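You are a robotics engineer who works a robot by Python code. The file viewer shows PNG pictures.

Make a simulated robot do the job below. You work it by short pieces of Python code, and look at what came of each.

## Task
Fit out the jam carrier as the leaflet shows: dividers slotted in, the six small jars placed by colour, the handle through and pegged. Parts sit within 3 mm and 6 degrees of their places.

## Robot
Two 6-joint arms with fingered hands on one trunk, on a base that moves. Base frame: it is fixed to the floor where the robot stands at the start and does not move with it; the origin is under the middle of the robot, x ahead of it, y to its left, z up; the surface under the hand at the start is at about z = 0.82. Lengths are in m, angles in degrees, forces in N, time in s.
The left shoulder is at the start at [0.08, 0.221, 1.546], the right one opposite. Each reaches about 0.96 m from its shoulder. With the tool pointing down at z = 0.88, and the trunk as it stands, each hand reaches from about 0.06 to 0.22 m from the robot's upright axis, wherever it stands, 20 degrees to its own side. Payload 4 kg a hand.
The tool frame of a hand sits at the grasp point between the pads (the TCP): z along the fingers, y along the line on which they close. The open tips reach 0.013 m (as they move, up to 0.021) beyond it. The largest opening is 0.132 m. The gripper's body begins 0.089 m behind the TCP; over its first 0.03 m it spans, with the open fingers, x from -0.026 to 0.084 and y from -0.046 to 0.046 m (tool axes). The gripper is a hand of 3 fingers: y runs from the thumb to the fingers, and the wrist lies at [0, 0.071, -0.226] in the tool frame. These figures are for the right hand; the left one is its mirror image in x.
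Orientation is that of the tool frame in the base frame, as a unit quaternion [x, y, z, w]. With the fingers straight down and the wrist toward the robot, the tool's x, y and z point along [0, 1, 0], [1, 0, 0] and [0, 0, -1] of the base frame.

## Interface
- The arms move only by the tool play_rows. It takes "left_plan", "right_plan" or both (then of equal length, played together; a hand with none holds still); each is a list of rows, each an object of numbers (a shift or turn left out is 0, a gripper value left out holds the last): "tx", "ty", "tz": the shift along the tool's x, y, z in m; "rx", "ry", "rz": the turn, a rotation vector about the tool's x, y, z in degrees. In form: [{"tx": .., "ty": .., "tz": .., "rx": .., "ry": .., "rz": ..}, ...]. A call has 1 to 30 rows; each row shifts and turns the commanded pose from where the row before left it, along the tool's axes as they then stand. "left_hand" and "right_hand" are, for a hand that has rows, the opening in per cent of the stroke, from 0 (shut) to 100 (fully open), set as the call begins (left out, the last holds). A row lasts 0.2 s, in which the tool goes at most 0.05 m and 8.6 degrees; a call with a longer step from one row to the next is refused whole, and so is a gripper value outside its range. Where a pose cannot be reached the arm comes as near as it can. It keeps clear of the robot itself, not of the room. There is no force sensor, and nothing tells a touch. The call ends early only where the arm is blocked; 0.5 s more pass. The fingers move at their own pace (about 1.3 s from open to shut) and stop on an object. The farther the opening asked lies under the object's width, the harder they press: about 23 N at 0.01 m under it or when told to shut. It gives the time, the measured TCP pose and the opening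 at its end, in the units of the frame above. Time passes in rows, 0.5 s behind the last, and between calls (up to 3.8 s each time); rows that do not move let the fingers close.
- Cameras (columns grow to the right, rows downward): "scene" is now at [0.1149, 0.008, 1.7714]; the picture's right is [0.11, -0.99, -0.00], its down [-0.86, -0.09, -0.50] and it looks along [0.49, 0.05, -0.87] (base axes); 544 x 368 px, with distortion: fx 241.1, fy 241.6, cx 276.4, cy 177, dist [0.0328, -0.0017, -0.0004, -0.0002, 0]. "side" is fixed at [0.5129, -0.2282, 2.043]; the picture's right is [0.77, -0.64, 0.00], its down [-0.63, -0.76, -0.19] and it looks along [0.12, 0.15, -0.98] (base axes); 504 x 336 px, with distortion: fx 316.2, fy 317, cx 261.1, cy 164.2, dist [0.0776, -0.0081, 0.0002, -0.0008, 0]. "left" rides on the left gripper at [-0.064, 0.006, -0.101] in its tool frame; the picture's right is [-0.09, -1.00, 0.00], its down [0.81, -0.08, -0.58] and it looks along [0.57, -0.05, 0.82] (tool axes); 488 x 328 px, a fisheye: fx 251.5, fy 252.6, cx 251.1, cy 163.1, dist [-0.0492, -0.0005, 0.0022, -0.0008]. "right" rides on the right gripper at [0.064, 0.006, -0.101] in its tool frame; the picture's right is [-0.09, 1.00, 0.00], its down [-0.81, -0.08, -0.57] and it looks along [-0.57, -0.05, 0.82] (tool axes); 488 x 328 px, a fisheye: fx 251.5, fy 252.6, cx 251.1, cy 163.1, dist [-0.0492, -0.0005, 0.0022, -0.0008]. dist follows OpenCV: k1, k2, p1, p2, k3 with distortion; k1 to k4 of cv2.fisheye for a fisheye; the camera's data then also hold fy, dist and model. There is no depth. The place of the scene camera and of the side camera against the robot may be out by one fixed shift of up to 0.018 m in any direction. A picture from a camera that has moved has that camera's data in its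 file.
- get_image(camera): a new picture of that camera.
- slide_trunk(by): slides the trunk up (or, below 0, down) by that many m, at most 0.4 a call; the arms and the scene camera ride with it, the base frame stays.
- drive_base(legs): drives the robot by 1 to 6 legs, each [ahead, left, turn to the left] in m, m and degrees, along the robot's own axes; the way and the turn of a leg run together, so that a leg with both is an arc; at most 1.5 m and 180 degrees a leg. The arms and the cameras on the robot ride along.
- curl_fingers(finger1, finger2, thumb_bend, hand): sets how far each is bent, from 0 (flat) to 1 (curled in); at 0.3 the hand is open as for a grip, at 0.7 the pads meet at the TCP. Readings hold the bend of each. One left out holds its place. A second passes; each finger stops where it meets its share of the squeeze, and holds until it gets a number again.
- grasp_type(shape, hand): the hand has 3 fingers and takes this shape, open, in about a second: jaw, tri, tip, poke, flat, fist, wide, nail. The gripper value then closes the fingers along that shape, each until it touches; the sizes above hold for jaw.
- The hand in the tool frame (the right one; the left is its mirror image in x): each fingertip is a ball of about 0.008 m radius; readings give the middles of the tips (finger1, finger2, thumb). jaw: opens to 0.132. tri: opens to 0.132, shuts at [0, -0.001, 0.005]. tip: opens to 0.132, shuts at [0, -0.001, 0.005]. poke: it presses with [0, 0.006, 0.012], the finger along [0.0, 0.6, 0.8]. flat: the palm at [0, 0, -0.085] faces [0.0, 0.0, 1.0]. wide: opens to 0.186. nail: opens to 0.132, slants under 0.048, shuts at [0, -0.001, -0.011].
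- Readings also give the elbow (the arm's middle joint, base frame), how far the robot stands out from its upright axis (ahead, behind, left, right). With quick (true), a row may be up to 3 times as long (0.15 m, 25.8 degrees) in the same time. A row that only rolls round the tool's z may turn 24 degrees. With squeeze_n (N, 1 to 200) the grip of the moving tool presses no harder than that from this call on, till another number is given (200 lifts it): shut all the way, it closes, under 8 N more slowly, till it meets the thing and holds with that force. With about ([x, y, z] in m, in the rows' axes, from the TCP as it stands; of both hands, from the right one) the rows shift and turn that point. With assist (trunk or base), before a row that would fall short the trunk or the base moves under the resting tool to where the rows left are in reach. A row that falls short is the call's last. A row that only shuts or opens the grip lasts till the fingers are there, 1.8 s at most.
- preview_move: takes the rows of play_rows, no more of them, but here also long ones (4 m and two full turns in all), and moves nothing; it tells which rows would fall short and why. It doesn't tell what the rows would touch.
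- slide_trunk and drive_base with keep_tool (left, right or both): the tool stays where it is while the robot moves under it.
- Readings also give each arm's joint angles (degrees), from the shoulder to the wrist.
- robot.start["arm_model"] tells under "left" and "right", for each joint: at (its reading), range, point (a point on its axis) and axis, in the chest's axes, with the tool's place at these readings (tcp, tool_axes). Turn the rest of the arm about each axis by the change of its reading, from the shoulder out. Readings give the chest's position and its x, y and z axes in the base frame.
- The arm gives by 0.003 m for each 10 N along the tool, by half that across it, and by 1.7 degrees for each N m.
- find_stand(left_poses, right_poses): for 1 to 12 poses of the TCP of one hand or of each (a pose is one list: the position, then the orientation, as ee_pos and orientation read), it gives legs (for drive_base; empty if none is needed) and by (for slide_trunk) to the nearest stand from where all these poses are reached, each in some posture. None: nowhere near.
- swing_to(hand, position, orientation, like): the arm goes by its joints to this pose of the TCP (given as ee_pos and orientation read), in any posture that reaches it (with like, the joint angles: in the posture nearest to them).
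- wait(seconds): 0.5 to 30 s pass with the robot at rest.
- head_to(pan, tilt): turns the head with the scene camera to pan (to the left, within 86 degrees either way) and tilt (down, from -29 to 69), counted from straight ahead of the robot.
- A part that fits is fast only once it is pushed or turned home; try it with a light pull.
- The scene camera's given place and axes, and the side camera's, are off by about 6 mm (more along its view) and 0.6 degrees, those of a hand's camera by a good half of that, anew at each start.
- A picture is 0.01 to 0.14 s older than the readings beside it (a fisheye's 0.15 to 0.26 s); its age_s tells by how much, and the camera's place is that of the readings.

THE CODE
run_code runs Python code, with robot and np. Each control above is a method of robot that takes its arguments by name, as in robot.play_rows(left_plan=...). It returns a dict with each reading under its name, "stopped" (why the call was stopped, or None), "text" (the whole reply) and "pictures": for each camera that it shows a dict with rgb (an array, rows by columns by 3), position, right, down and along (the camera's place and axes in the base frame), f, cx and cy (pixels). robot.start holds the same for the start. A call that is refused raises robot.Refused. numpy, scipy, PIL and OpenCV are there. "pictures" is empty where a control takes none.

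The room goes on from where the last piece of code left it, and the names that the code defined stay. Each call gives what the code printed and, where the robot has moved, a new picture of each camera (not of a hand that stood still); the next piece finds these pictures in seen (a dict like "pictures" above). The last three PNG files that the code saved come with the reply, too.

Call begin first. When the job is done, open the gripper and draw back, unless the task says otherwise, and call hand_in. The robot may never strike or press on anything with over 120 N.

Request:
begin()

```text
The code runs in /workdir/runs/start0.
t: 0.0
left_ee_pos: [0.7278, 0.2202, 1.0163]
left_orientation: [0.686, 0.685, 0.174, 0.175]
left_opening: 0.1317
left_shape: jaw
left_bend: [0.3, 0.3, 0.3]
left_fingertips: [[-0.0119, 0.0737, 0.0054], [0.0122, 0.0743, 0.0049], [-0.0001, -0.0745, 0.0039]]
left_joint angles: [0.0, 36.6, 0.0, 56.7, 0.0, -104.6, 0.0]
left_elbow: [0.3382, 0.2191, 1.2688]
right_ee_pos: [0.6465, -0.2637, 0.9856]
right_orientation: [0.708, 0.707, -0.001, 0.0]
right_opening: 0.1319
right_shape: jaw
right_bend: [0.3, 0.3, 0.3]
right_fingertips: [[0.0119, 0.0739, 0.0047], [-0.0117, 0.0742, 0.0051], [0.001, -0.0751, 0.0047]]
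right_joint angles: [3.8, 49.6, 0.0, 26.6, -2.7, -116.0, -4.2]
right_elbow: [0.3893, -0.242, 1.3327]
trunk travel left (down, up): [-0.798, 0.042]
robot x, y, heading: [-0.0009, 0.0017, -0.0]
stands out: [0.807, 0.29, 0.292, 0.305]
chest position: [0.0062, -0.0005, 1.5451]
chest axes: [[1.0, 0.0, -0.0038], [0.0, 1.0, 0.0001], [0.0038, -0.0001, 1.0]]
head pan, tilt: [6.0, 60.0]
at 0 s; pictures: scene, right, left, side
```

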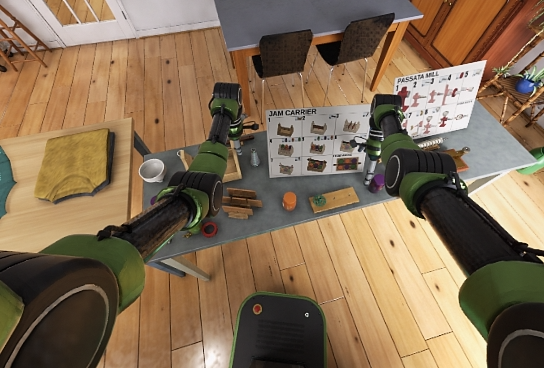

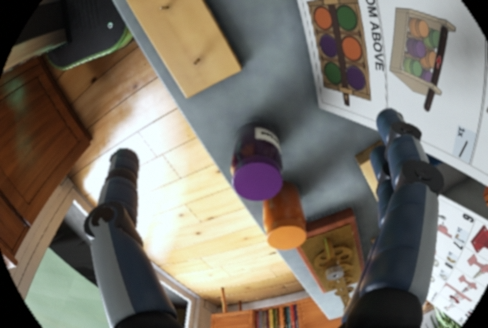

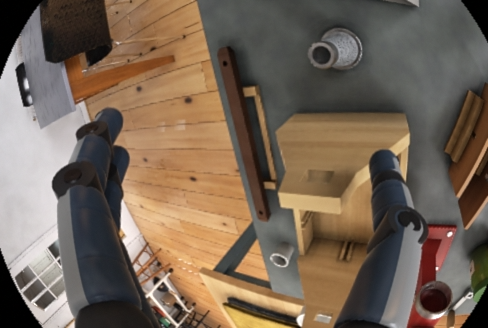

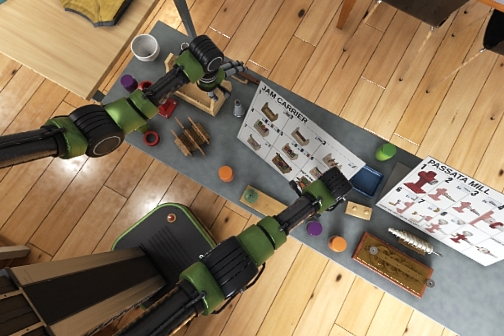

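```python
import numpy as np, cv2, os, json
from PIL import Image
print(os.getcwd())
s=robot.start
print(s.keys())
for k,v in s['pictures'].items():
    print(k,{a:(b if a!='rgb' else b.shape) for a,b in v.items()})
print(s['arm_model'])
def save(img,name,scale=3,box=None):
    a=img['rgb'] if isinstance(img,dict) else img
    a=np.asarray(a)
    if box is not None:
        a=a[box[1]:box[3],box[0]:box[2]]
    a=cv2.resize(a,None,fx=scale,fy=scale,interpolation=cv2.INTER_CUBIC)
    Image.fromarray(a).save(name)
save(s['pictures']['scene'],'a.png',3)
save(s['pictures']['side'],'b.png',3)
```

```text
/workdir/runs/start0
dict_keys(['stopped', 'text', 't', 'left_ee_pos', 'left_orientation', 'left_opening', 'left_shape', 'left_bend', 'left_fingertips', 'left_joint angles', 'left_elbow', 'right_ee_pos', 'right_orientation', 'right_opening', 'right_shape', 'right_bend', 'right_fingertips', 'right_joint angles', 'right_elbow', 'trunk travel left (down, up)', 'robot x, y, heading', 'stands out', 'chest position', 'chest axes', 'head pan, tilt', 'pictures', 'arm_model'])
scene {'position': array([0.1149, 0.008 , 1.7714]), 'right': array([ 1.051e-01, -9.945e-01, -5.000e-04]), 'down': array([-0.8632, -0.091 , -0.4966]), 'along': array([ 0.4938,  0.0526, -0.868 ]), 'f': 241.1, 'cx': 276.4, 'cy': 177.0, 'fy': 241.6, 'dist': array([ 0.0328, -0.0017, -0.0004, -0.0002,  0.    ]), 'model': 'radial', 'age_s': 0.047, 'rgb': (368, 544, 3)}
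right {'position': array([ 0.6524, -0.1984,  1.0867]), 'right': array([ 9.957e-01, -9.310e-02, -9.000e-04]), 'down': array([-0.0757, -0.8147,  0.5749]), 'along': array([-0.0543, -0.5723, -0.8182]), 'f': 251.5, 'cx': 251.1, 'cy': 163.1, 'fy': 252.6, 'dist': array([-0.0492, -0.0005,  0.0022, -0.0008]), 'model': 'fisheye', 'age_s': 0.219, 'rgb': (328, 488, 3)}
left {'position': array([0.6856, 0.1559, 1.1059]), 'right': array([-0.8737, -0.0929, -0.4774]), 'down': array([-0.3425,  0.8143,  0.4685]), 'along': array([ 0.3452,  0.5729, -0.7433]), 'f': 251.5, 'cx': 251.1, 'cy': 163.1, 'fy': 252.6, 'dist': array([-0.0492, -0.0005,  0.0022, -0.0008]), 'model': 'fisheye', 'age_s': 0.222, 'rgb': (328, 488, 3)}
side {'position': array([ 0.5129, -0.2282,  2.043 ]), 'right': array([ 0.7697, -0.6384,  0.    ]), 'down': array([-0.6265, -0.7553, -0.1922]), 'along': array([ 0.1227,  0.1479, -0.9814]), 'f': 316.2, 'cx': 261.1, 'cy': 164.2, 'fy': 317.0, 'dist': array([ 0.0776, -0.0081,  0.0002, -0.0008,  0.    ]), 'model': 'radial', 'age_s': 0.081, 'rgb': (336, 504, 3)}
{'left': {'at': [0.0, 36.63, 0.0, 56.73, 0.0, -104.55, 0.01], 'range': [[-107.0, 107.0], [-66.0, 124.0], [0.0, 0.0], [2.0, 147.0], [-164.0, 164.0], [-115.0, 115.0], [-172.0, 172.0]], 'point': [[0.0737, 0.221, 0.104], [0.0741, 0.221, 0.0004], [0.1416, 0.221, -0.0896], [0.3293, 0.221, -0.2769], [0.4409, 0.221, -0.308], [0.673, 0.221, -0.2935], [0.6597, 0.2209, -0.3622]], 'axis': [[-0.0038, 0.0001, 1.0], [0.0, -1.0, 0.0001], [0.0, 0.0, 0.0], [0.0, -1.0, 0.0001], [-0.9981, 0.0, -0.0623], [0.0, -1.0, 0.0], [0.1904, 0.0, 0.9817]], 'slides': [False, False, False, False, False, False, False], 'tcp': [0.7207, 0.221, -0.5251], 'tool_axes': [[-0.0001, 1.0, 0.0], [0.8744, 0.0001, 0.4851], [0.4851, 0.0, -0.8744]]}, 'right': {'at': [3.84, 49.63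, 0.0, 26.62, -2.73, -116.02, -4.15], 'range': [[-107.0, 107.0], [-66.0, 124.0], [0.0, 0.0], [2.0, 147.0], [-164.0, 164.0], [-115.0, 115.0], [-172.0, 172.0]], 'point': [[0.0737, -0.2206, 0.1041], [0.0741, -0.2207, 0.0005], [0.1599, -0.2264, -0.0721], [0.3845, -0.2415, -0.2124], [0.4818, -0.248, -0.2749], [0.7074, -0.2631, -0.3293], [0.6627, -0.2631, -0.3832]], 'axis': [[0.0038, -0.0001, -1.0], [-0.067, -0.9978, -0.0001], [0.0, 0.0, 0.0], [-0.067, -0.9978, -0.0001], [0.97, -0.0651, -0.2341], [-0.0558, -0.9974, 0.0462], [-0.6381, 0.0001, -0.7699]], 'slides': [False, False, False, False, False, False, False], 'tcp': [0.638, -0.2631, -0.5554], 'tool_axes': [[0.0, 1.0, 0.0], [1.0, 0.0, 0.0061], [0.0061, 0.0, -1.0]]}}
at 0 s; pictures: a.png, b.png
```

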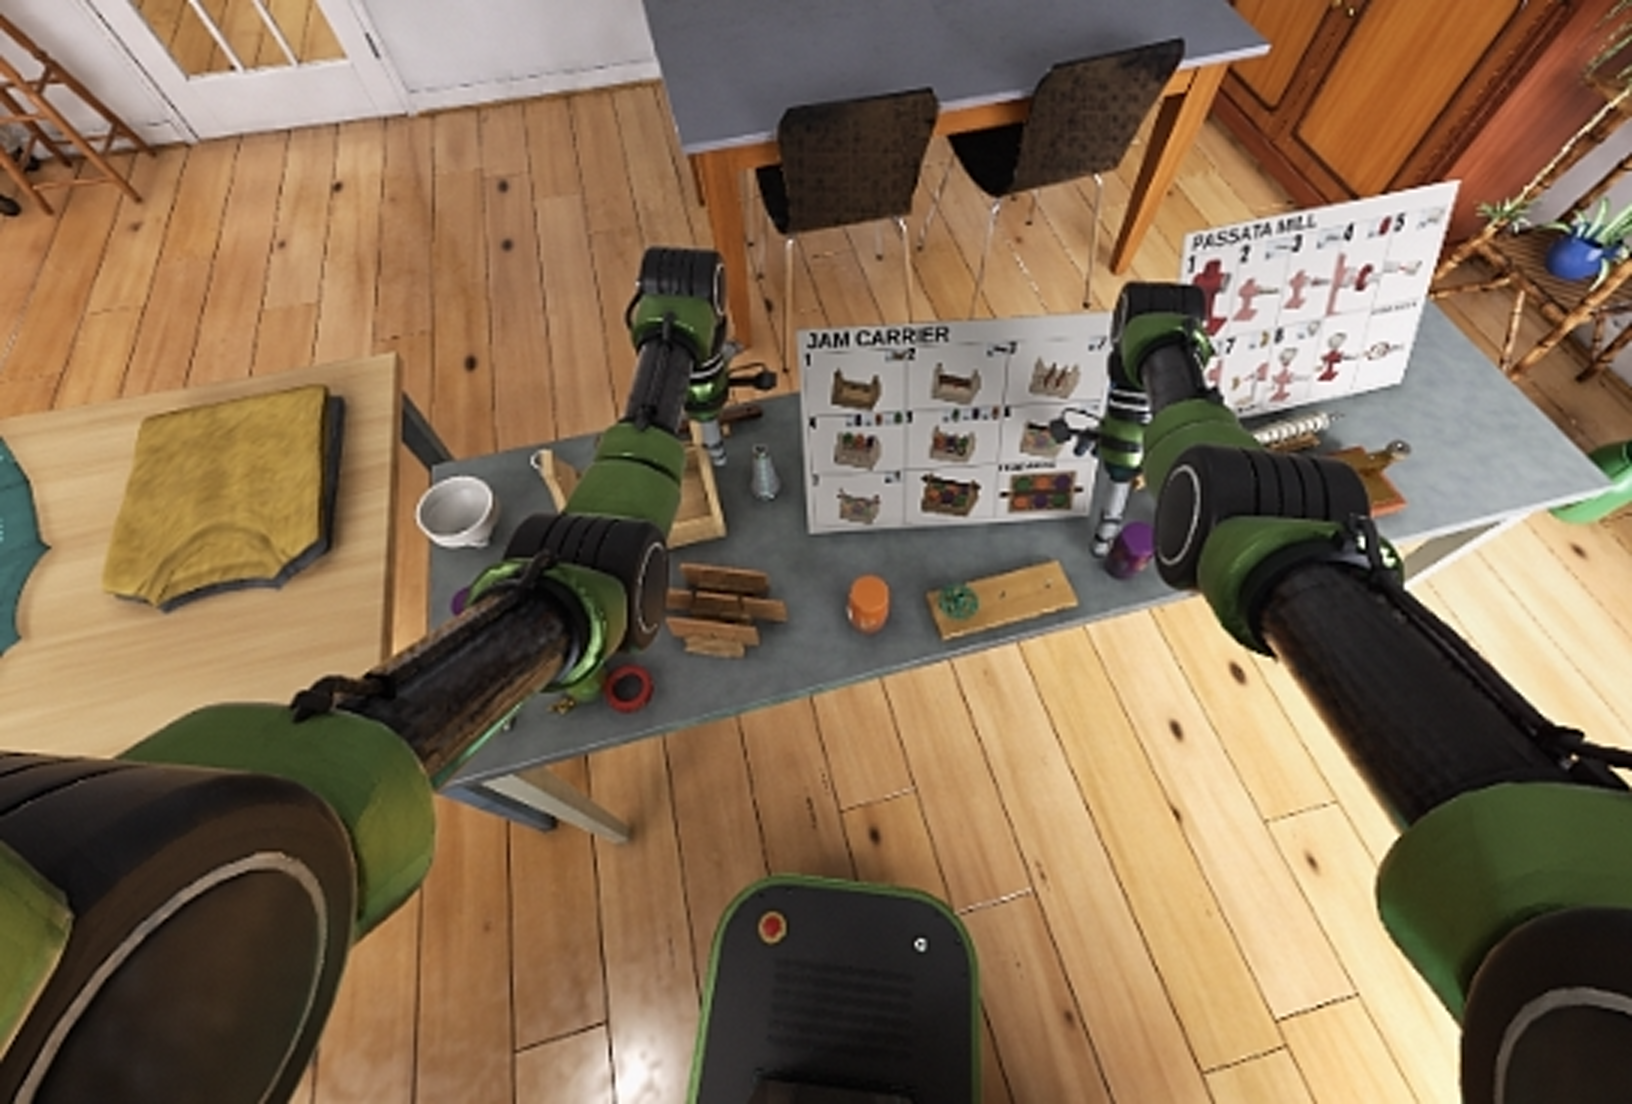

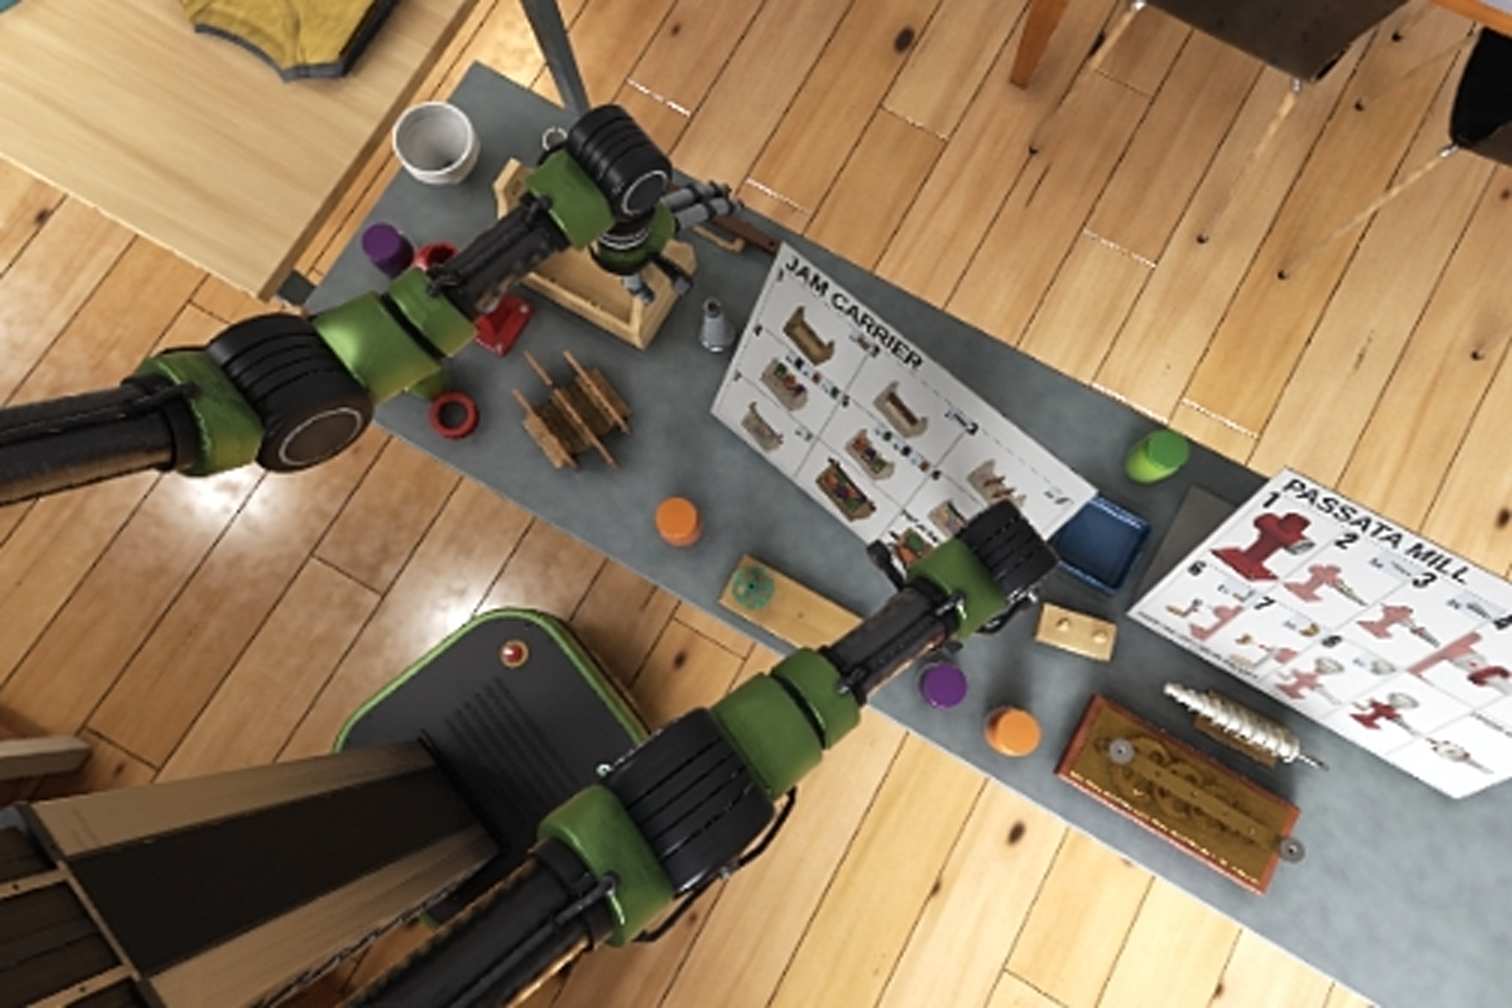

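```python
lib = r'''
import numpy as np, cv2
from PIL import Image
from scipy.spatial.transform import Rotation as Rot, Slerp
np.set_printoptions(precision=4,suppress=True,linewidth=150)
def Kof(c): return np.array([[c['f'],0,c['cx']],[0,c.get('fy',c['f']),c['cy']],[0,0,1.]])
def Rof(c):
    R=np.array([c['right'],c['down'],c['along']],float).T
    u,s,vt=np.linalg.svd(R); return u@vt
def ray(c,uv):
    p=np.array(uv,float).reshape(-1,1,2)
    if c['model']=='fisheye': n=cv2.fisheye.undistortPoints(p,Kof(c),np.array(c['dist'],float))
    else: n=cv2.undistortPoints(p,Kof(c),np.array(c['dist'],float))
    n=n.reshape(-1,2); d=np.c_[n,np.ones(len(n))]@Rof(c).T
    d/=np.linalg.norm(d,axis=1,keepdims=True)
    return d[0] if np.ndim(uv)==1 else d
def proj(c,P):
    P=np.array(P,float); one=P.ndim==1; P=P.reshape(-1,3)
    q=(P-np.array(c['position']))@Rof(c)
    if c['model']=='fisheye':
        r=np.hypot(q[:,0],q[:,1])+1e-12; th=np.arctan2(r,q[:,2]); k=c['dist']
        td=th*(1+k[0]*th**2+k[1]*th**4+k[2]*th**6+k[3]*th**8)
        uv=np.c_[c['f']*td*q[:,0]/r+c['cx'],c['fy']*td*q[:,1]/r+c['cy']]
    else:
        uv=cv2.projectPoints(q,np.zeros(3),np.zeros(3),Kof(c),np.array(c['dist'],float))[0].reshape(-1,2)
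    return uv[0] if one else uv
def onz(c,uv,z):
    d=ray(c,uv); p=np.array(c['position'])
    if d.ndim==1: return p+d*(z-p[2])/d[2]
    return p+d*((z-p[2])/d[:,2])[:,None]
def onplane(c,uv,p0,n):
    d=ray(c,uv); p=np.array(c['position']); n=np.array(n,float)
    return p+d*(np.dot(np.array(p0)-p,n)/(d@n))[...,None]
def tri(obs):
    A=np.zeros((3,3)); b=np.zeros(3)
    for c,uv in obs:
        d=ray(c,uv); M=np.eye(3)-np.outer(d,d); A+=M; b+=M@np.array(c['position'])
    P=np.linalg.solve(A,b)
    return P,[float(np.linalg.norm(proj(c,P)-np.array(uv))) for c,uv in obs]
def save(img,name,scale=3,box=None,grid=0):
    a=img['rgb'] if isinstance(img,dict) else img
    a=np.asarray(a)
    x0=y0=0
    if box is not None:
        x0,y0=max(0,int(box[0])),max(0,int(box[1])); a=a[y0:int(box[3]),x0:int(box[2])]
    h,w=a.shape[:2]
    a=cv2.resize(a,None,fx=scale,fy=scale,interpolation=cv2.INTER_CUBIC)
    a=np.ascontiguousarray(a)
    if grid:
        for x in range((x0+grid-1)//grid*grid,x0+w,grid):
            X=int((x-x0+.5)*scale); cv2.line(a,(X,0),(X,10),(255,255,0),1); cv2.putText(a,str(x),(X+2,22),0,.4,(255,255,0),1)
            for y in range((y0+grid-1)//grid*grid,y0+h,grid):
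                Y=int((y-y0+.5)*scale); cv2.circle(a,(X,Y),1,(0,255,255),-1)
        for y in range((y0+grid-1)//grid*grid,y0+h,grid):
            Y=int((y-y0+.5)*scale); cv2.line(a,(0,Y),(10,Y),(255,255,0),1); cv2.putText(a,str(y),(12,Y+4),0,.4,(255,255,0),1)
    if name: Image.fromarray(a).save(name)
    return a
def rect(c,center,ex,ey,w,h,res=0.0005):
    # plane resampling: image x along ex, image y (down) along ey
    nx,ny=int(w/res),int(h/res)
    X,Y=np.meshgrid((np.arange(nx)-nx/2)*res,(np.arange(ny)-ny/2)*res)
    P=np.array(center)+X[...,None]*np.array(ex)+Y[...,None]*np.array(ey)
    uv=proj(c,P.reshape(-1,3)).reshape(ny,nx,2).astype(np.float32)
    return cv2.remap(np.asarray(c['rgb']),uv[...,0],uv[...,1],cv2.INTER_CUBIC)
def top(c,x0,x1,y0,y1,z,res=0.001,name=None,step=0.05):
    # map view: up = +x, left = +y
    a=rect(c,[(x0+x1)/2,(y0+y1)/2,z],[0,-1,0],[-1,0,0],y1-y0,x1-x0,res)
    a=np.ascontiguousarray(a)
    if step:
        for x in np.arange(np.ceil(x0/step-1e-6)*step,x1,step):
            r=int(round((x1-x)/res)); cv2.putText(a,'%.3f'%x,(2,r+4),0,.4,(255,255,0),1)
            for y in np.arange(np.ceil(y0/step-1e-6)*step,y1,step):
                cc=int(round((y1-y)/res)); cv2.drawMarker(a,(cc,r),(0,255,255),cv2.MARKER_CROSS,5,1)
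        for y in np.arange(np.ceil(y0/step-1e-6)*step,y1,step):
            cc=int(round((y1-y)/res)); cv2.putText(a,'%.2f'%y,(cc-14,12),0,.4,(255,255,0),1)
    if name: Image.fromarray(a).save(name)
    return a
'''
open('lib.py','w').write(lib); exec(lib)
P=robot.start['pictures']
top(P['side'],0.3,1.1,-0.9,0.7,0.82,0.001,'a.png',0.1)
save(P['left'],'b.png',3)
save(P['right'],'c.png',3)
print([m for m in dir(robot) if not m.startswith('_')])
```

```text
['Refused', 'start']
at 0 s; pictures: a.png, b.png, c.png
```

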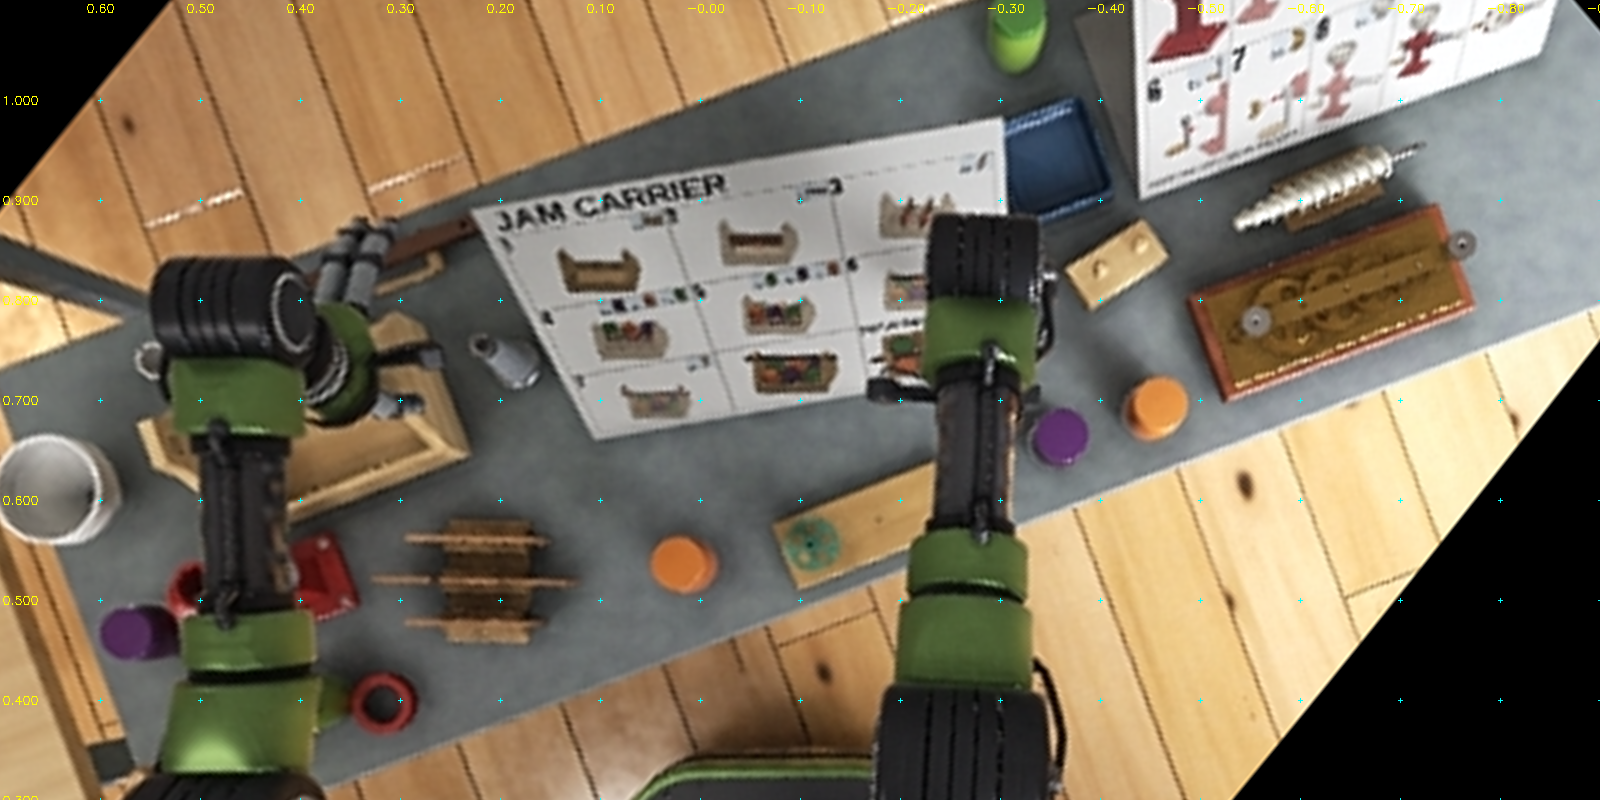

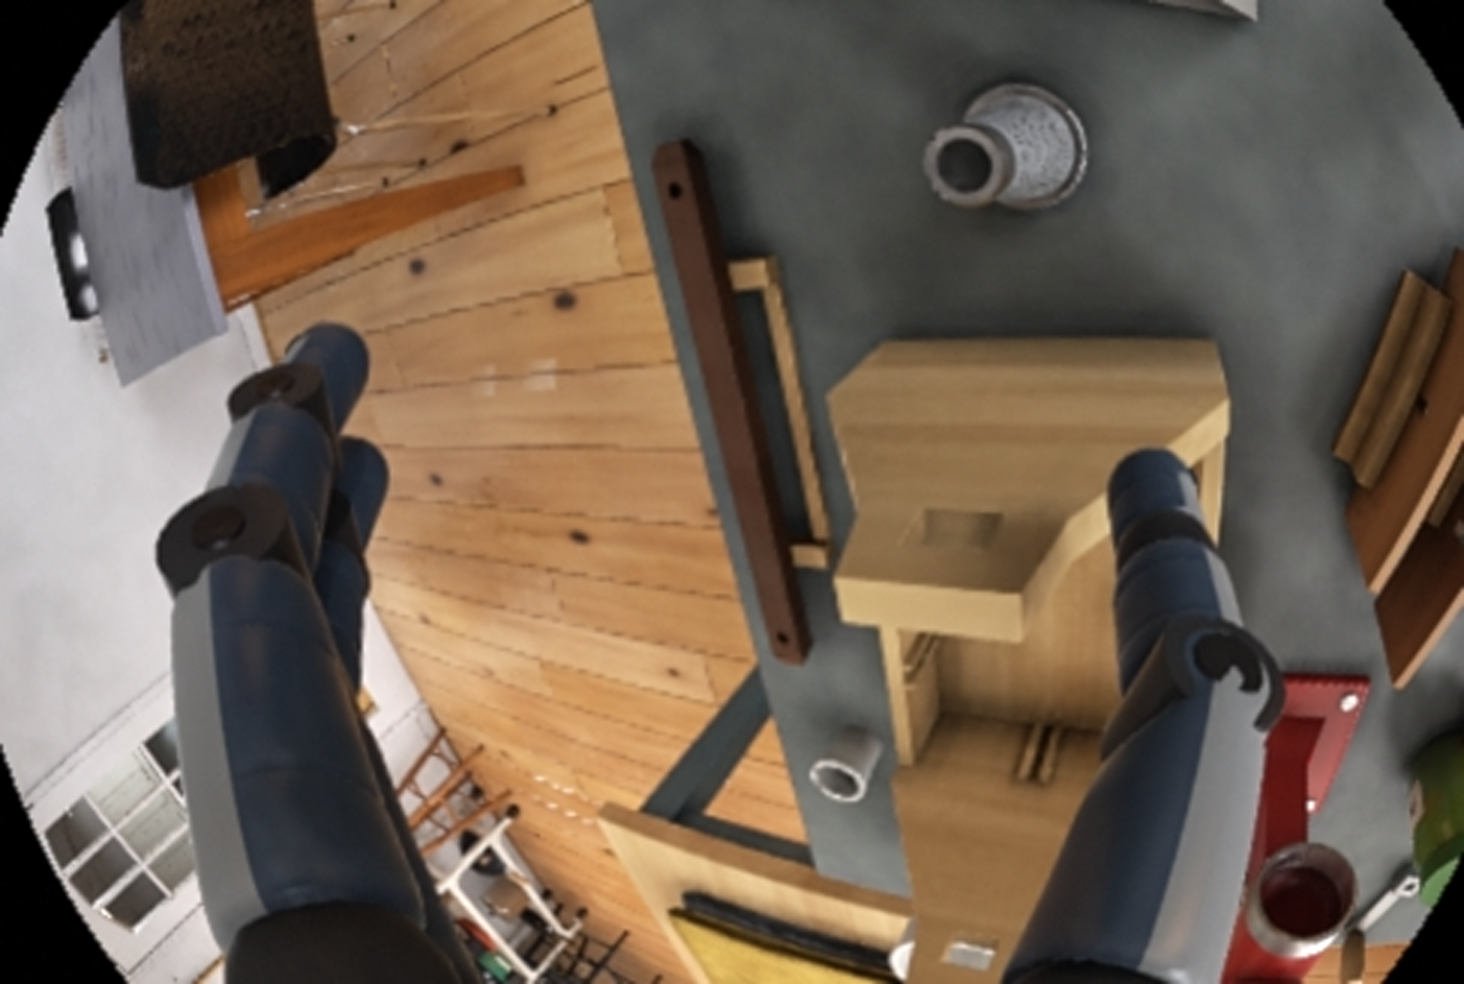

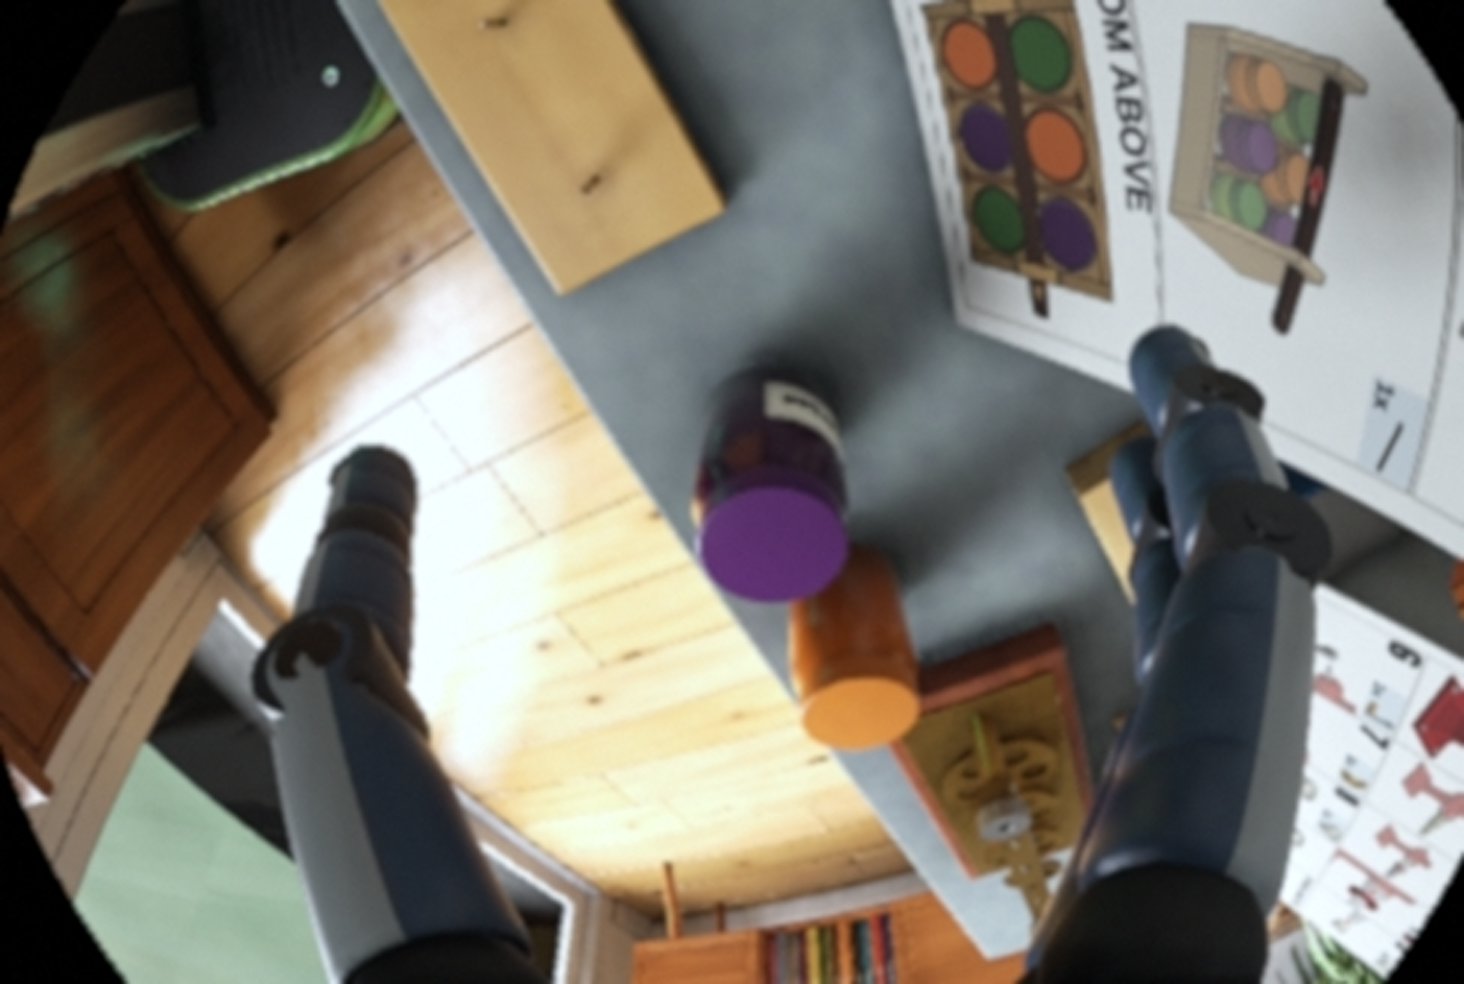

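```python
lib2 = r'''
from scipy.optimize import least_squares
AM=robot.start['arm_model']
try: S
except NameError: S=dict(robot.start)
LOG=[]
def upd(r):
    for k,v in r.items():
        if k not in('pictures',): S[k]=v
    if r.get('stopped'): print('STOPPED:',r['stopped'])
    return r
def pose(h):
    return np.array(S[h+'_ee_pos'],float),Rot.from_quat(S[h+'_orientation']).as_matrix()
def chest():
    R=np.array(S['chest axes'],float).T; u,s,vt=np.linalg.svd(R)
    return np.array(S['chest position'],float),u@vt
JI=[0,1,3,4,5,6]
def _ortho(R):
    u,s,vt=np.linalg.svd(R); return u@vt
_M={h:dict(at=np.array(AM[h]['at']),ax=[np.array(a)/max(np.linalg.norm(a),1e-9) for a in AM[h]['axis']],pt=np.array(AM[h]['point']),tcp=np.array(AM[h]['tcp']),R=_ortho(np.array(AM[h]['tool_axes']).T),rng=np.array(AM[h]['range'])) for h in AM}
def _rod(a,t):
    K=np.array([[0,-a[2],a[1]],[a[2],0,-a[0]],[-a[1],a[0],0]]); return np.eye(3)+np.sin(t)*K+(1-np.cos(t))*K@K
def fk(h,q,ch=None,pts=False):
    m=_M[h]; cp,cR=ch if ch is not None else chest()
    R=cR.copy(); t=cp.copy(); P=[]
    for i in range(7):
        P.append(R@m['pt'][i]+t)
        if i==2: continue
        Ri=_rod(m['ax'][i],np.radians(q[i]-m['at'][i])); ti=m['pt'][i]-Ri@m['pt'][i]
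        t=R@ti+t; R=R@Ri
    if pts: return R@m['tcp']+t,R@m['R'],np.array(P)
    return R@m['tcp']+t,R@m['R']
def ik(h,p,R,q0=None,ch=None):
    m=_M[h]; q0=np.array(S[h+'_joint angles'] if q0 is None else q0,float)
    ch=ch if ch is not None else chest()
    lo,hi=m['rng'][JI,0],m['rng'][JI,1]
    def f(x):
        q=np.zeros(7); q[JI]=x; a,b=fk(h,q,ch)
        return np.r_[(a-p)*1000,Rot.from_matrix(R.T@b).as_rotvec()*200]
    r=least_squares(f,np.clip(q0[JI],lo+.01,hi-.01),bounds=(lo,hi),max_nfev=40)
    q=np.zeros(7); q[JI]=r.x
    return q,float(np.linalg.norm(r.fun))
def ikall(h,p,R,ch=None):
    out=[]
    for q5 in(-120,-50,0,50,120):
        for q6 in(-70,70):
            for q7 in(-110,0,110):
                q,e=ik(h,p,R,[0,40,0,60,q5,q6,q7],ch)
                if e<1 and not any(np.abs(q-o).max()<2 for o in out): out.append(q)
    return out
def margin(h,q):
    m=_M[h]; return float(np.minimum(q-m['rng'][:,0],m['rng'][:,1]-q)[JI].min())
def Rd(yaw=0,tilt=0,roll=0):
    # fingers down; tool y (thumb->fingers) heads 'yaw' deg left of +x; tilt>0 leans fingertips toward +y tool; roll about tool y
    R0=np.array([[0,1,0],[1,0,0],[0,0,-1.]]).T
    return Rot.from_euler('z',yaw,degrees=True).as_matrix()@R0@Rot.from_euler('x',-tilt,degrees=True).as_matrix()@Rot.from_euler('y',roll,degrees=True).as_matrix()
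def rows_between(p0,R0,p1,R1,step=0.03,rstep=6,n=None):
    ang=np.degrees(Rot.from_matrix(R0.T@R1).magnitude())
    if n is None: n=max(1,int(np.ceil(max(np.linalg.norm(p1-p0)/step,ang/rstep)-1e-9)))
    rv=Rot.from_matrix(R0.T@R1).as_rotvec()/n; dR=Rot.from_rotvec(rv).as_matrix()
    rows=[]; R=R0.copy()
    for i in range(n):
        d=R.T@((p1-p0)/n); r=np.degrees(rv)
        rows.append(dict(tx=float(d[0]),ty=float(d[1]),tz=float(d[2]),rx=float(r[0]),ry=float(r[1]),rz=float(r[2]))); R=R@dR
    return rows
def brief(h):
    p,R=pose(h); print('t %.1f'%S['t'],h,'p',p,'z',R[:,2].round(3),'yaw %.1f'%np.degrees(np.arctan2(R[1,1],R[0,1])),'open',S[h+'_opening'],'q',S[h+'_joint angles'])
def play(h,rows,grip=None,**kw):
    r=None
    for i in range(0,len(rows),30):
        a={h+'_plan':rows[i:i+30]}
        if grip is not None and i==0: a[h+'_hand']=float(grip)
        r=upd(robot.play_rows(**a,**kw))
        if r['stopped']: break
    return r
def checkpath(h,way,ch=None,q0=None,start=None,verbose=True):
    p0,R0=start if start is not None else pose(h); q=np.array(S[h+'_joint angles'] if q0 is None else q0,float); mm=999; ok=True; dmax=0
    for p1,R1 in way:
        p1=np.array(p1,float)
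        n=max(1,int(np.ceil(max(np.linalg.norm(p1-p0)/0.04,np.degrees(Rot.from_matrix(R0.T@R1).magnitude())/8))))
        rv=Rot.from_matrix(R0.T@R1).as_rotvec()
        for i in range(1,n+1):
            qn,e=ik(h,p0+(p1-p0)*i/n,R0@Rot.from_rotvec(rv*i/n).as_matrix(),q,ch)
            dmax=max(dmax,np.abs(qn-q).max()); q=qn
            mm=min(mm,margin(h,q))
            if e>3: ok=False
        if verbose: print('  way',p1,'q',q.round(0),'err %.1f'%e,'margin %.0f'%mm,'dq %.0f'%dmax)
        p0,R0=p1,R1
    return ok,q
def move(h,p=None,R=None,d=None,step=0.03,rstep=6,grip=None,check=True,quiet=False,**kw):
    p0,R0=pose(h)
    p1=np.array(p,float) if p is not None else p0+(np.array(d,float) if d is not None else 0)
    R1=R0 if R is None else R
    if check:
        ok,q=checkpath(h,[(p1,R1)],verbose=False)
        if not ok: raise RuntimeError('path not reachable by model; q=%s'%q.round(0))
    r=play(h,rows_between(p0,R0,p1,R1,step,rstep),grip,**kw)
    if not quiet:
        brief(h); p2,R2=pose(h); print('    err mm',((p2-p1)*1000).round(1),'deg %.2f'%np.degrees(Rot.from_matrix(R2.T@R1).magnitude()))
    return r
PICS=[]
def pic(cam):
    r=robot.get_image(camera=cam); c=r['pictures'][cam]; upd(r)
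    c['id']=len(PICS); c['cam']=cam
    if cam in('left','right'): c['tool']=pose(cam)
    PICS.append(c); return c
'''
open('lib2.py','w').write(lib2); exec(lib2)
for h in('left','right'):
    print(fk(h,S[h+'_joint angles'],pts=True),pose(h))
r=robot.get_image(camera='side'); print(r.keys(), r['text'])
```

```text
(array([0.7243, 0.2205, 1.0167]), array([[ 0.0001,  0.8772,  0.4801],
       [ 1.    , -0.0001, -0.    ],
       [ 0.    ,  0.4801, -0.8772]]), array([[0.0803, 0.2205, 1.6488],
       [0.0803, 0.2205, 1.5452],
       [0.1474, 0.2205, 1.4549],
       [0.3343, 0.2205, 1.2668],
       [0.4457, 0.2205, 1.2352],
       [0.6779, 0.2205, 1.2486],
       [0.6642, 0.2204, 1.18  ]])) (array([0.7278, 0.2202, 1.0163]), array([[ 0.0017,  0.8783,  0.4781],
       [ 1.    , -0.001 , -0.0017],
       [-0.001 ,  0.4781, -0.8783]]))
(array([ 0.6418, -0.2629,  0.9868]), array([[-0.0013,  1.    ,  0.0018],
       [ 1.    ,  0.0013,  0.0012],
       [ 0.0012,  0.0018, -1.    ]]), array([[ 0.0803, -0.2211,  1.6489],
       [ 0.0803, -0.2212,  1.5453],
       [ 0.1658, -0.2268,  1.4723],
       [ 0.3898, -0.2418,  1.3311],
       [ 0.4868, -0.2482,  1.2681],
       [ 0.7122, -0.2631,  1.2126],
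       [ 0.6672, -0.2631,  1.1589]])) (array([ 0.6465, -0.2637,  0.9856]), array([[ 0.0014,  1.    , -0.0014],
       [ 1.    , -0.0014, -0.0014],
       [-0.0014, -0.0014, -1.    ]]))
dict_keys(['stopped', 'text', 'taken', 'pictures']) taken
at 0 s; pictures: none, as the robot has not moved
```

```python
P=robot.start['pictures']
def u3(x,y,s=3,x0=0,y0=0): return [(x+.5)/s-.5+x0,(y+.5)/s-.5+y0]
for n,a,b in [('TL',(797,330),(783,241)),('BL',(808,533),(711,411)),('orange',(869,594),(677,519)),('purple',(1137,537),(943,686)),('passTL',(1185,233),(1285,466)),('cone',(762,452),(711,305)),('bowl',(455,505),(432,137)),('tablecorner',(432,465),(472,60)),('board',(943,639),(719,601))]:
    print(n,tri([(P['scene'],u3(*a)),(P['side'],u3(*b))]))
print(onz(P['side'],u3(1099,492),1.06))
print(onz(P['right'],u3(958,322),0.82))
for yaw in (0,45,90,135,170,-45,-90,-135,-170):
    print(yaw,[q.round(0) for q in ikall('left',np.array([0.65,0.35,0.95]),Rd(yaw))])
```

```text
TL (array([0.809 , 0.1287, 1.0788]), [1.0070081510601838, 1.240437285819817])
BL (array([0.6622, 0.1047, 0.8043]), [1.0042751632191453, 1.155297100928795])
orange (array([0.5335, 0.0034, 0.8804]), [1.0500675922988156, 1.1437535257434108])
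purple (array([ 0.6504, -0.3561,  0.8984]), [1.2218998582820557, 1.383257598234715])
passTL (array([ 1.0382, -0.3904,  1.0874]), [1.2360248135856404, 1.6847217566829245])
cone (array([0.7359, 0.1817, 0.9055]), [1.7397487267065908, 2.066955805111231])
bowl (array([0.6048, 0.5995, 0.8914]), [0.8415910155055107, 0.946899865607744])
tablecorner (array([0.7271, 0.7266, 0.7973]), [0.8696836702324849, 1.018938307865142])
board (array([ 0.5084, -0.1037,  0.8132]), [1.7215795287441216, 1.8511135904422773])
[ 0.8909 -0.2893  1.06  ]
[ 0.7212 -0.3129  0.82  ]
0 []
45 []
90 [array([  19.,   42.,    0.,   34., -143.,   91., -114.]), array([ 19.,  42.,   0.,  34.,  37., -91.,  66.])]
135 [array([  19.,   28.,    0.,   59., -142.,   71.,  -72.]), array([ 19.,  28.,   0.,  59.,  38., -71., 108.])]
170 [array([  16.,   22.,    0.,   68., -160.,   55.,  -32.]), array([ 16.,  22.,   0.,  68.,  20., -55., 148.])]
-45 []
-90 [array([  6.,  33.,   0.,  50., -40., -81., -90.]), array([  6.,  33.,   0.,  50., 140.,  81.,  90.])]
-135 [array([   9.,   23.,    0.,   66.,  -27.,  -58., -136.]), array([  9.,  23.,   0.,  66., 153.,  58.,  44.])]
-170 []
at 0 s; pictures: none, as the robot has not moved
```

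```python
pr,Rr=pose('right'); pl,Rl=pose('left')
print(checkpath('right',[([0.56,-0.27,1.04],Rd(0,20)),([0.42,-0.35,1.12],Rd(-20,45)),([0.30,-0.55,1.2],Rd(-55,60))]))
print(checkpath('left',[([0.72,0.22,1.12],Rd(0,45)),([0.55,0.4,1.2],Rd(20,60)),([0.2,0.65,1.2],Rd(75,60))]))
move('right',[0.56,-0.27,1.04],Rd(0,20))
move('right',[0.42,-0.35,1.12],Rd(-20,45))
move('right',[0.30,-0.55,1.2],Rd(-55,60))
move('left',[0.72,0.22,1.12],Rd(0,45))
move('left',[0.55,0.4,1.2],Rd(20,60))
move('left',[0.2,0.65,1.2],Rd(75,60))
c0=pic('side'); c1=pic('scene')
top(c0,0.2,1.15,-0.7,0.8,0.82,0.001,'a.png',0.1)
save(c1,'b.png',4,(120,90,480,280))
print(S['text'])
```

```text
way [ 0.56 -0.27  1.04] q [   6.   62.    0.    2.   -2. -110.   -6.] err 117.1 margin 0 dq 18
  way [ 0.42 -0.35  1.12] q [  22.   63.    0.    2.    0. -115.   -4.] err 277.1 margin 0 dq 18
  way [ 0.3  -0.55  1.2 ] q [  68.   71.    0.    2.    9. -115.  -33.] err 315.5 margin 0 dq 18
(False, array([  68.4794,   70.859 ,    0.    ,    2.    ,    9.2123, -115.    ,  -33.077 ]))
  way [0.72 0.22 1.12] q [  -0.   27.    0.   87.   -0. -109.    0.] err 0.0 margin 6 dq 12
  way [0.55 0.4  1.2 ] q [  21.    4.    0.  128.    0. -112.   -1.] err 0.0 margin 2 dq 12
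  way [0.2  0.65 1.2 ] q [  74.   -4.    0.  137.   -0. -113.    1.] err 0.0 margin 2 dq 12
(True, array([  74.0975,   -4.2882,    0.    ,  137.3017,   -0.3321, -113.0084,    0.7214]))
Traceback (most recent call last):
  File "code5", line 5, in <module>
    move('right',[0.56,-0.27,1.04],Rd(0,20))
    ~~~~^^^^^^^^^^^^^^^^^^^^^^^^^^^^^^^^^^^^
RuntimeError: path not reachable by model; q=[   6.   62.    0.    2.   -2. -110.   -6.]
at 0 s; pictures: none, as the robot has not moved
```

```python
print(checkpath('right',[([0.62,-0.27,1.0],Rd(0,20)),([0.6,-0.33,1.05],Rd(-10,45)),([0.5,-0.42,1.2],Rd(-25,70)),([0.25,-0.65,1.2],Rd(-68,65))]))
print(checkpath('right',[([0.62,-0.30,1.0],Rd(-5,25)),([0.58,-0.36,1.08],Rd(-15,50))]))
```

```text
way [ 0.62 -0.27  1.  ] q [   5.   23.    0.   76.   -2. -115.   -6.] err 15.7 margin 0 dq 27
  way [ 0.6  -0.33  1.05] q [  12.    8.    0.  102.    0. -105.   -2.] err 0.0 margin 0 dq 27
  way [ 0.5  -0.42  1.2 ] q [ 26.  -9.   0. 136.   0. -97.  -0.] err 0.0 margin 0 dq 27
  way [ 0.25 -0.65  1.2 ] q [  69.   -6.    0.  136.    0. -105.   -1.] err 0.0 margin 0 dq 27
(False, array([  68.6593,   -5.6839,    0.    ,  135.768 ,    0.2939, -105.0757,   -0.5168]))
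  way [ 0.62 -0.3   1.  ] q [   9.   21.    0.   79.   -1. -115.   -4.] err 1.6 margin 0 dq 23
  way [ 0.58 -0.36  1.08] q [  16.    4.    0.  110.    0. -104.   -1.] err 0.0 margin 0 dq 23
(False, array([  15.7026,    3.9704,    0.    ,  110.2168,    0.131 , -104.1782,   -0.6565]))
at 0 s; pictures: none, as the robot has not moved
```

```python
move('right',[0.63,-0.30,1.0],Rd(-5,27))
move('right',[0.58,-0.36,1.08],Rd(-15,50))
move('right',[0.45,-0.45,1.2],Rd(-30,70))
move('right',[0.2,-0.65,1.2],Rd(-72,65))
move('left',[0.72,0.22,1.12],Rd(0,47))
move('left',[0.55,0.4,1.2],Rd(20,65))
move('left',[0.2,0.65,1.2],Rd(75,65))
print(S['text'])
c0=pic('side'); c1=pic('scene')
top(c0,0.2,1.15,-0.7,0.8,0.82,0.001,'a.png',0.1)
save(c1,'b.png',4,(120,90,480,280))
```

```text
Traceback (most recent call last):
  File "code7", line 2, in <module>
    move('right',[0.63,-0.30,1.0],Rd(-5,27))
    ~~~~^^^^^^^^^^^^^^^^^^^^^^^^^^^^^^^^^^^^
RuntimeError: path not reachable by model; q=[   8.   21.    0.   79.   -1. -113.   -4.]
at 0 s; pictures: none, as the robot has not moved
```

```python
pr,Rr=pose('right')
print(checkpath('right',[(pr+[0.015,0,0],Rd(0,15)),([0.64,-0.30,1.0],Rd(-5,32))]))
move('right',pr+[0.015,0,0],Rd(0,15),check=False)
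move('right',[0.64,-0.30,1.0],Rd(-5,32))
move('right',[0.58,-0.36,1.08],Rd(-15,52))
move('right',[0.45,-0.45,1.2],Rd(-30,70))
move('right',[0.2,-0.65,1.2],Rd(-72,65))
move('left',[0.72,0.22,1.12],Rd(0,47))
move('left',[0.55,0.4,1.2],Rd(20,65))
move('left',[0.2,0.65,1.2],Rd(75,65))
print(S['text'])
c0=pic('side'); c1=pic('scene')
top(c0,0.2,1.15,-0.7,0.8,0.82,0.001,'a.png',0.1)
save(c1,'b.png',4,(120,90,480,280))
```

```text
way [ 0.6615 -0.2637  0.9856] q [   4.   36.    0.   53.   -2. -114.   -5.] err 0.0 margin 0 dq 14
  way [ 0.64 -0.3   1.  ] q [   8.   20.    0.   81.   -0. -108.   -3.] err 0.0 margin 0 dq 14
(False, array([   8.3753,   19.7664,    0.    ,   80.5193,   -0.4897, -108.262 ,   -3.4936]))
t 0.8 right p [ 0.6472 -0.263   0.9839] z [ 0.013  0.004 -1.   ] yaw -0.0 open 0.1319 q [3.9, 48.9, 0.0, 28.1, -2.6, -115.9, -4.3]
    err mm [-14.3   0.7  -1.7] deg 14.27
Traceback (most recent call last):
  File "code8", line 5, in <module>
    move('right',[0.64,-0.30,1.0],Rd(-5,32))
    ~~~~^^^^^^^^^^^^^^^^^^^^^^^^^^^^^^^^^^^^
RuntimeError: path not reachable by model; q=[   8.   20.    0.   80.   -0. -108.   -3.]
at 1 s; pictures: scene, side
```

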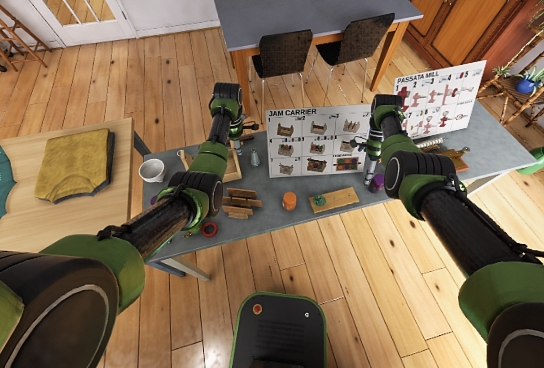

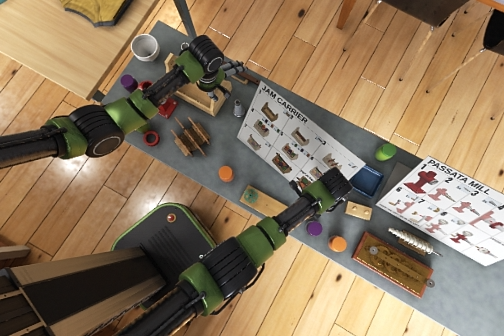

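```python
print(S['text'])
pr,Rr=pose('right')
for d,t in [([0.02,0,0],8),([0.02,0,-0.005],8),([0.03,0,0],8),([0.015,0,-0.01],8),([0.0,0,-0.02],8)]:
    print(d,t,ik('right',pr+d,Rd(0,t)))
    r=robot.preview_move(right_plan=rows_between(pr,Rr,pr+d,Rd(0,t),0.05,8.5)); print(r['text'])
```

```text
t: 0.8
left_ee_pos: [0.7292, 0.22, 1.0147]
left_orientation: [0.685, 0.686, 0.174, 0.173]
left_opening: 0.1317
left_shape: jaw
left_bend: [0.3, 0.3, 0.3]
left_fingertips: [[-0.0119, 0.0737, 0.0054], [0.0122, 0.0743, 0.0049], [-0.0001, -0.0745, 0.0039]]
left_joint angles: [0.0, 36.6, 0.0, 56.8, 0.0, -104.7, 0.0]
left_elbow: [0.3351, 0.2214, 1.2653]
right_ee_pos: [0.6472, -0.263, 0.9839]
right_orientation: [0.707, 0.707, 0.006, 0.003]
right_opening: 0.1319
right_shape: jaw
right_bend: [0.3, 0.3, 0.3]
right_fingertips: [[0.0119, 0.0739, 0.0047], [-0.0117, 0.0742, 0.0051], [0.001, -0.0751, 0.0047]]
right_joint angles: [3.9, 48.9, 0.0, 28.1, -2.6, -115.9, -4.3]
right_elbow: [0.389, -0.2436, 1.326]
right hand out of reach, approached as far as the arm can: row 1 (row 1: joint 5 at its end (1 is at the shoulder); short by 0.003 m and 4.0 degrees)
right joints allow a turn about the tool's z of: [170.0, -170.0]
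trunk travel left (down, up): [-0.798, 0.042]
robot x, y, heading: [-0.0009, 0.0017, -0.0]
stands out: [0.807, 0.29, 0.292, 0.306]
chest position: [0.0061, -0.0005, 1.5451]
chest axes: [[1.0, 0.0, -0.0037], [0.0, 1.0, 0.0002], [0.0037, -0.0002, 1.0]]
head pan, tilt: [6.0, 60.0]
[0.02, 0, 0] 8 (array([   3.8304,   46.0657,    0.    ,   34.2084,   -2.1932, -112.1979,   -4.0741]), 5.4772310690091496e-12)
every row is in reach
right fingertips at the last pose, as now bent (base frame): [[0.738, -0.251, 0.992], [0.738, -0.275, 0.992], [0.591, -0.263, 0.972]]
[0.02, 0, -0.005] 8 (array([   3.8304,   46.6744,    0.    ,   32.1803,   -2.1719, -110.7795,   -4.0161]), 8.408722734886582e-12)
every row is in reach
right fingertips at the last pose, as now bent (base frame): [[0.738, -0.251, 0.987], [0.738, -0.275, 0.987], [0.59, -0.263, 0.967]]
[0.03, 0, 0] 8 (array([   3.7703,   50.864 ,    0.    ,   24.9176,   -2.0982, -107.7107,   -3.8327]), 1.2075533963201321e-12)
every row is in reach
right fingertips at the last pose, as now bent (base frame): [[0.748, -0.251, 0.992], [0.748, -0.275, 0.992], [0.601, -0.263, 0.972]]
[0.015, 0, -0.01] 8 (array([   3.8612,   45.2821,    0.    ,   33.9551,   -2.1949, -111.1606,   -4.0641]), 3.7247331153953226e-13)
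every row is in reach
right fingertips at the last pose, as now bent (base frame): [[0.733, -0.251, 0.982], [0.733, -0.275, 0.982], [0.586, -0.263, 0.962]]
[0.0, 0, -0.02] 8 (array([   3.9567,   41.0945,    0.    ,   40.011 ,   -2.279 , -113.0238,   -4.2441]), 4.0576134853189295e-13)
every row is in reach
right fingertips at the last pose, as now bent (base frame): [[0.718, -0.251, 0.972], [0.718, -0.275, 0.972], [0.57, -0.263, 0.952]]
at 1 s; pictures: scene, side
```

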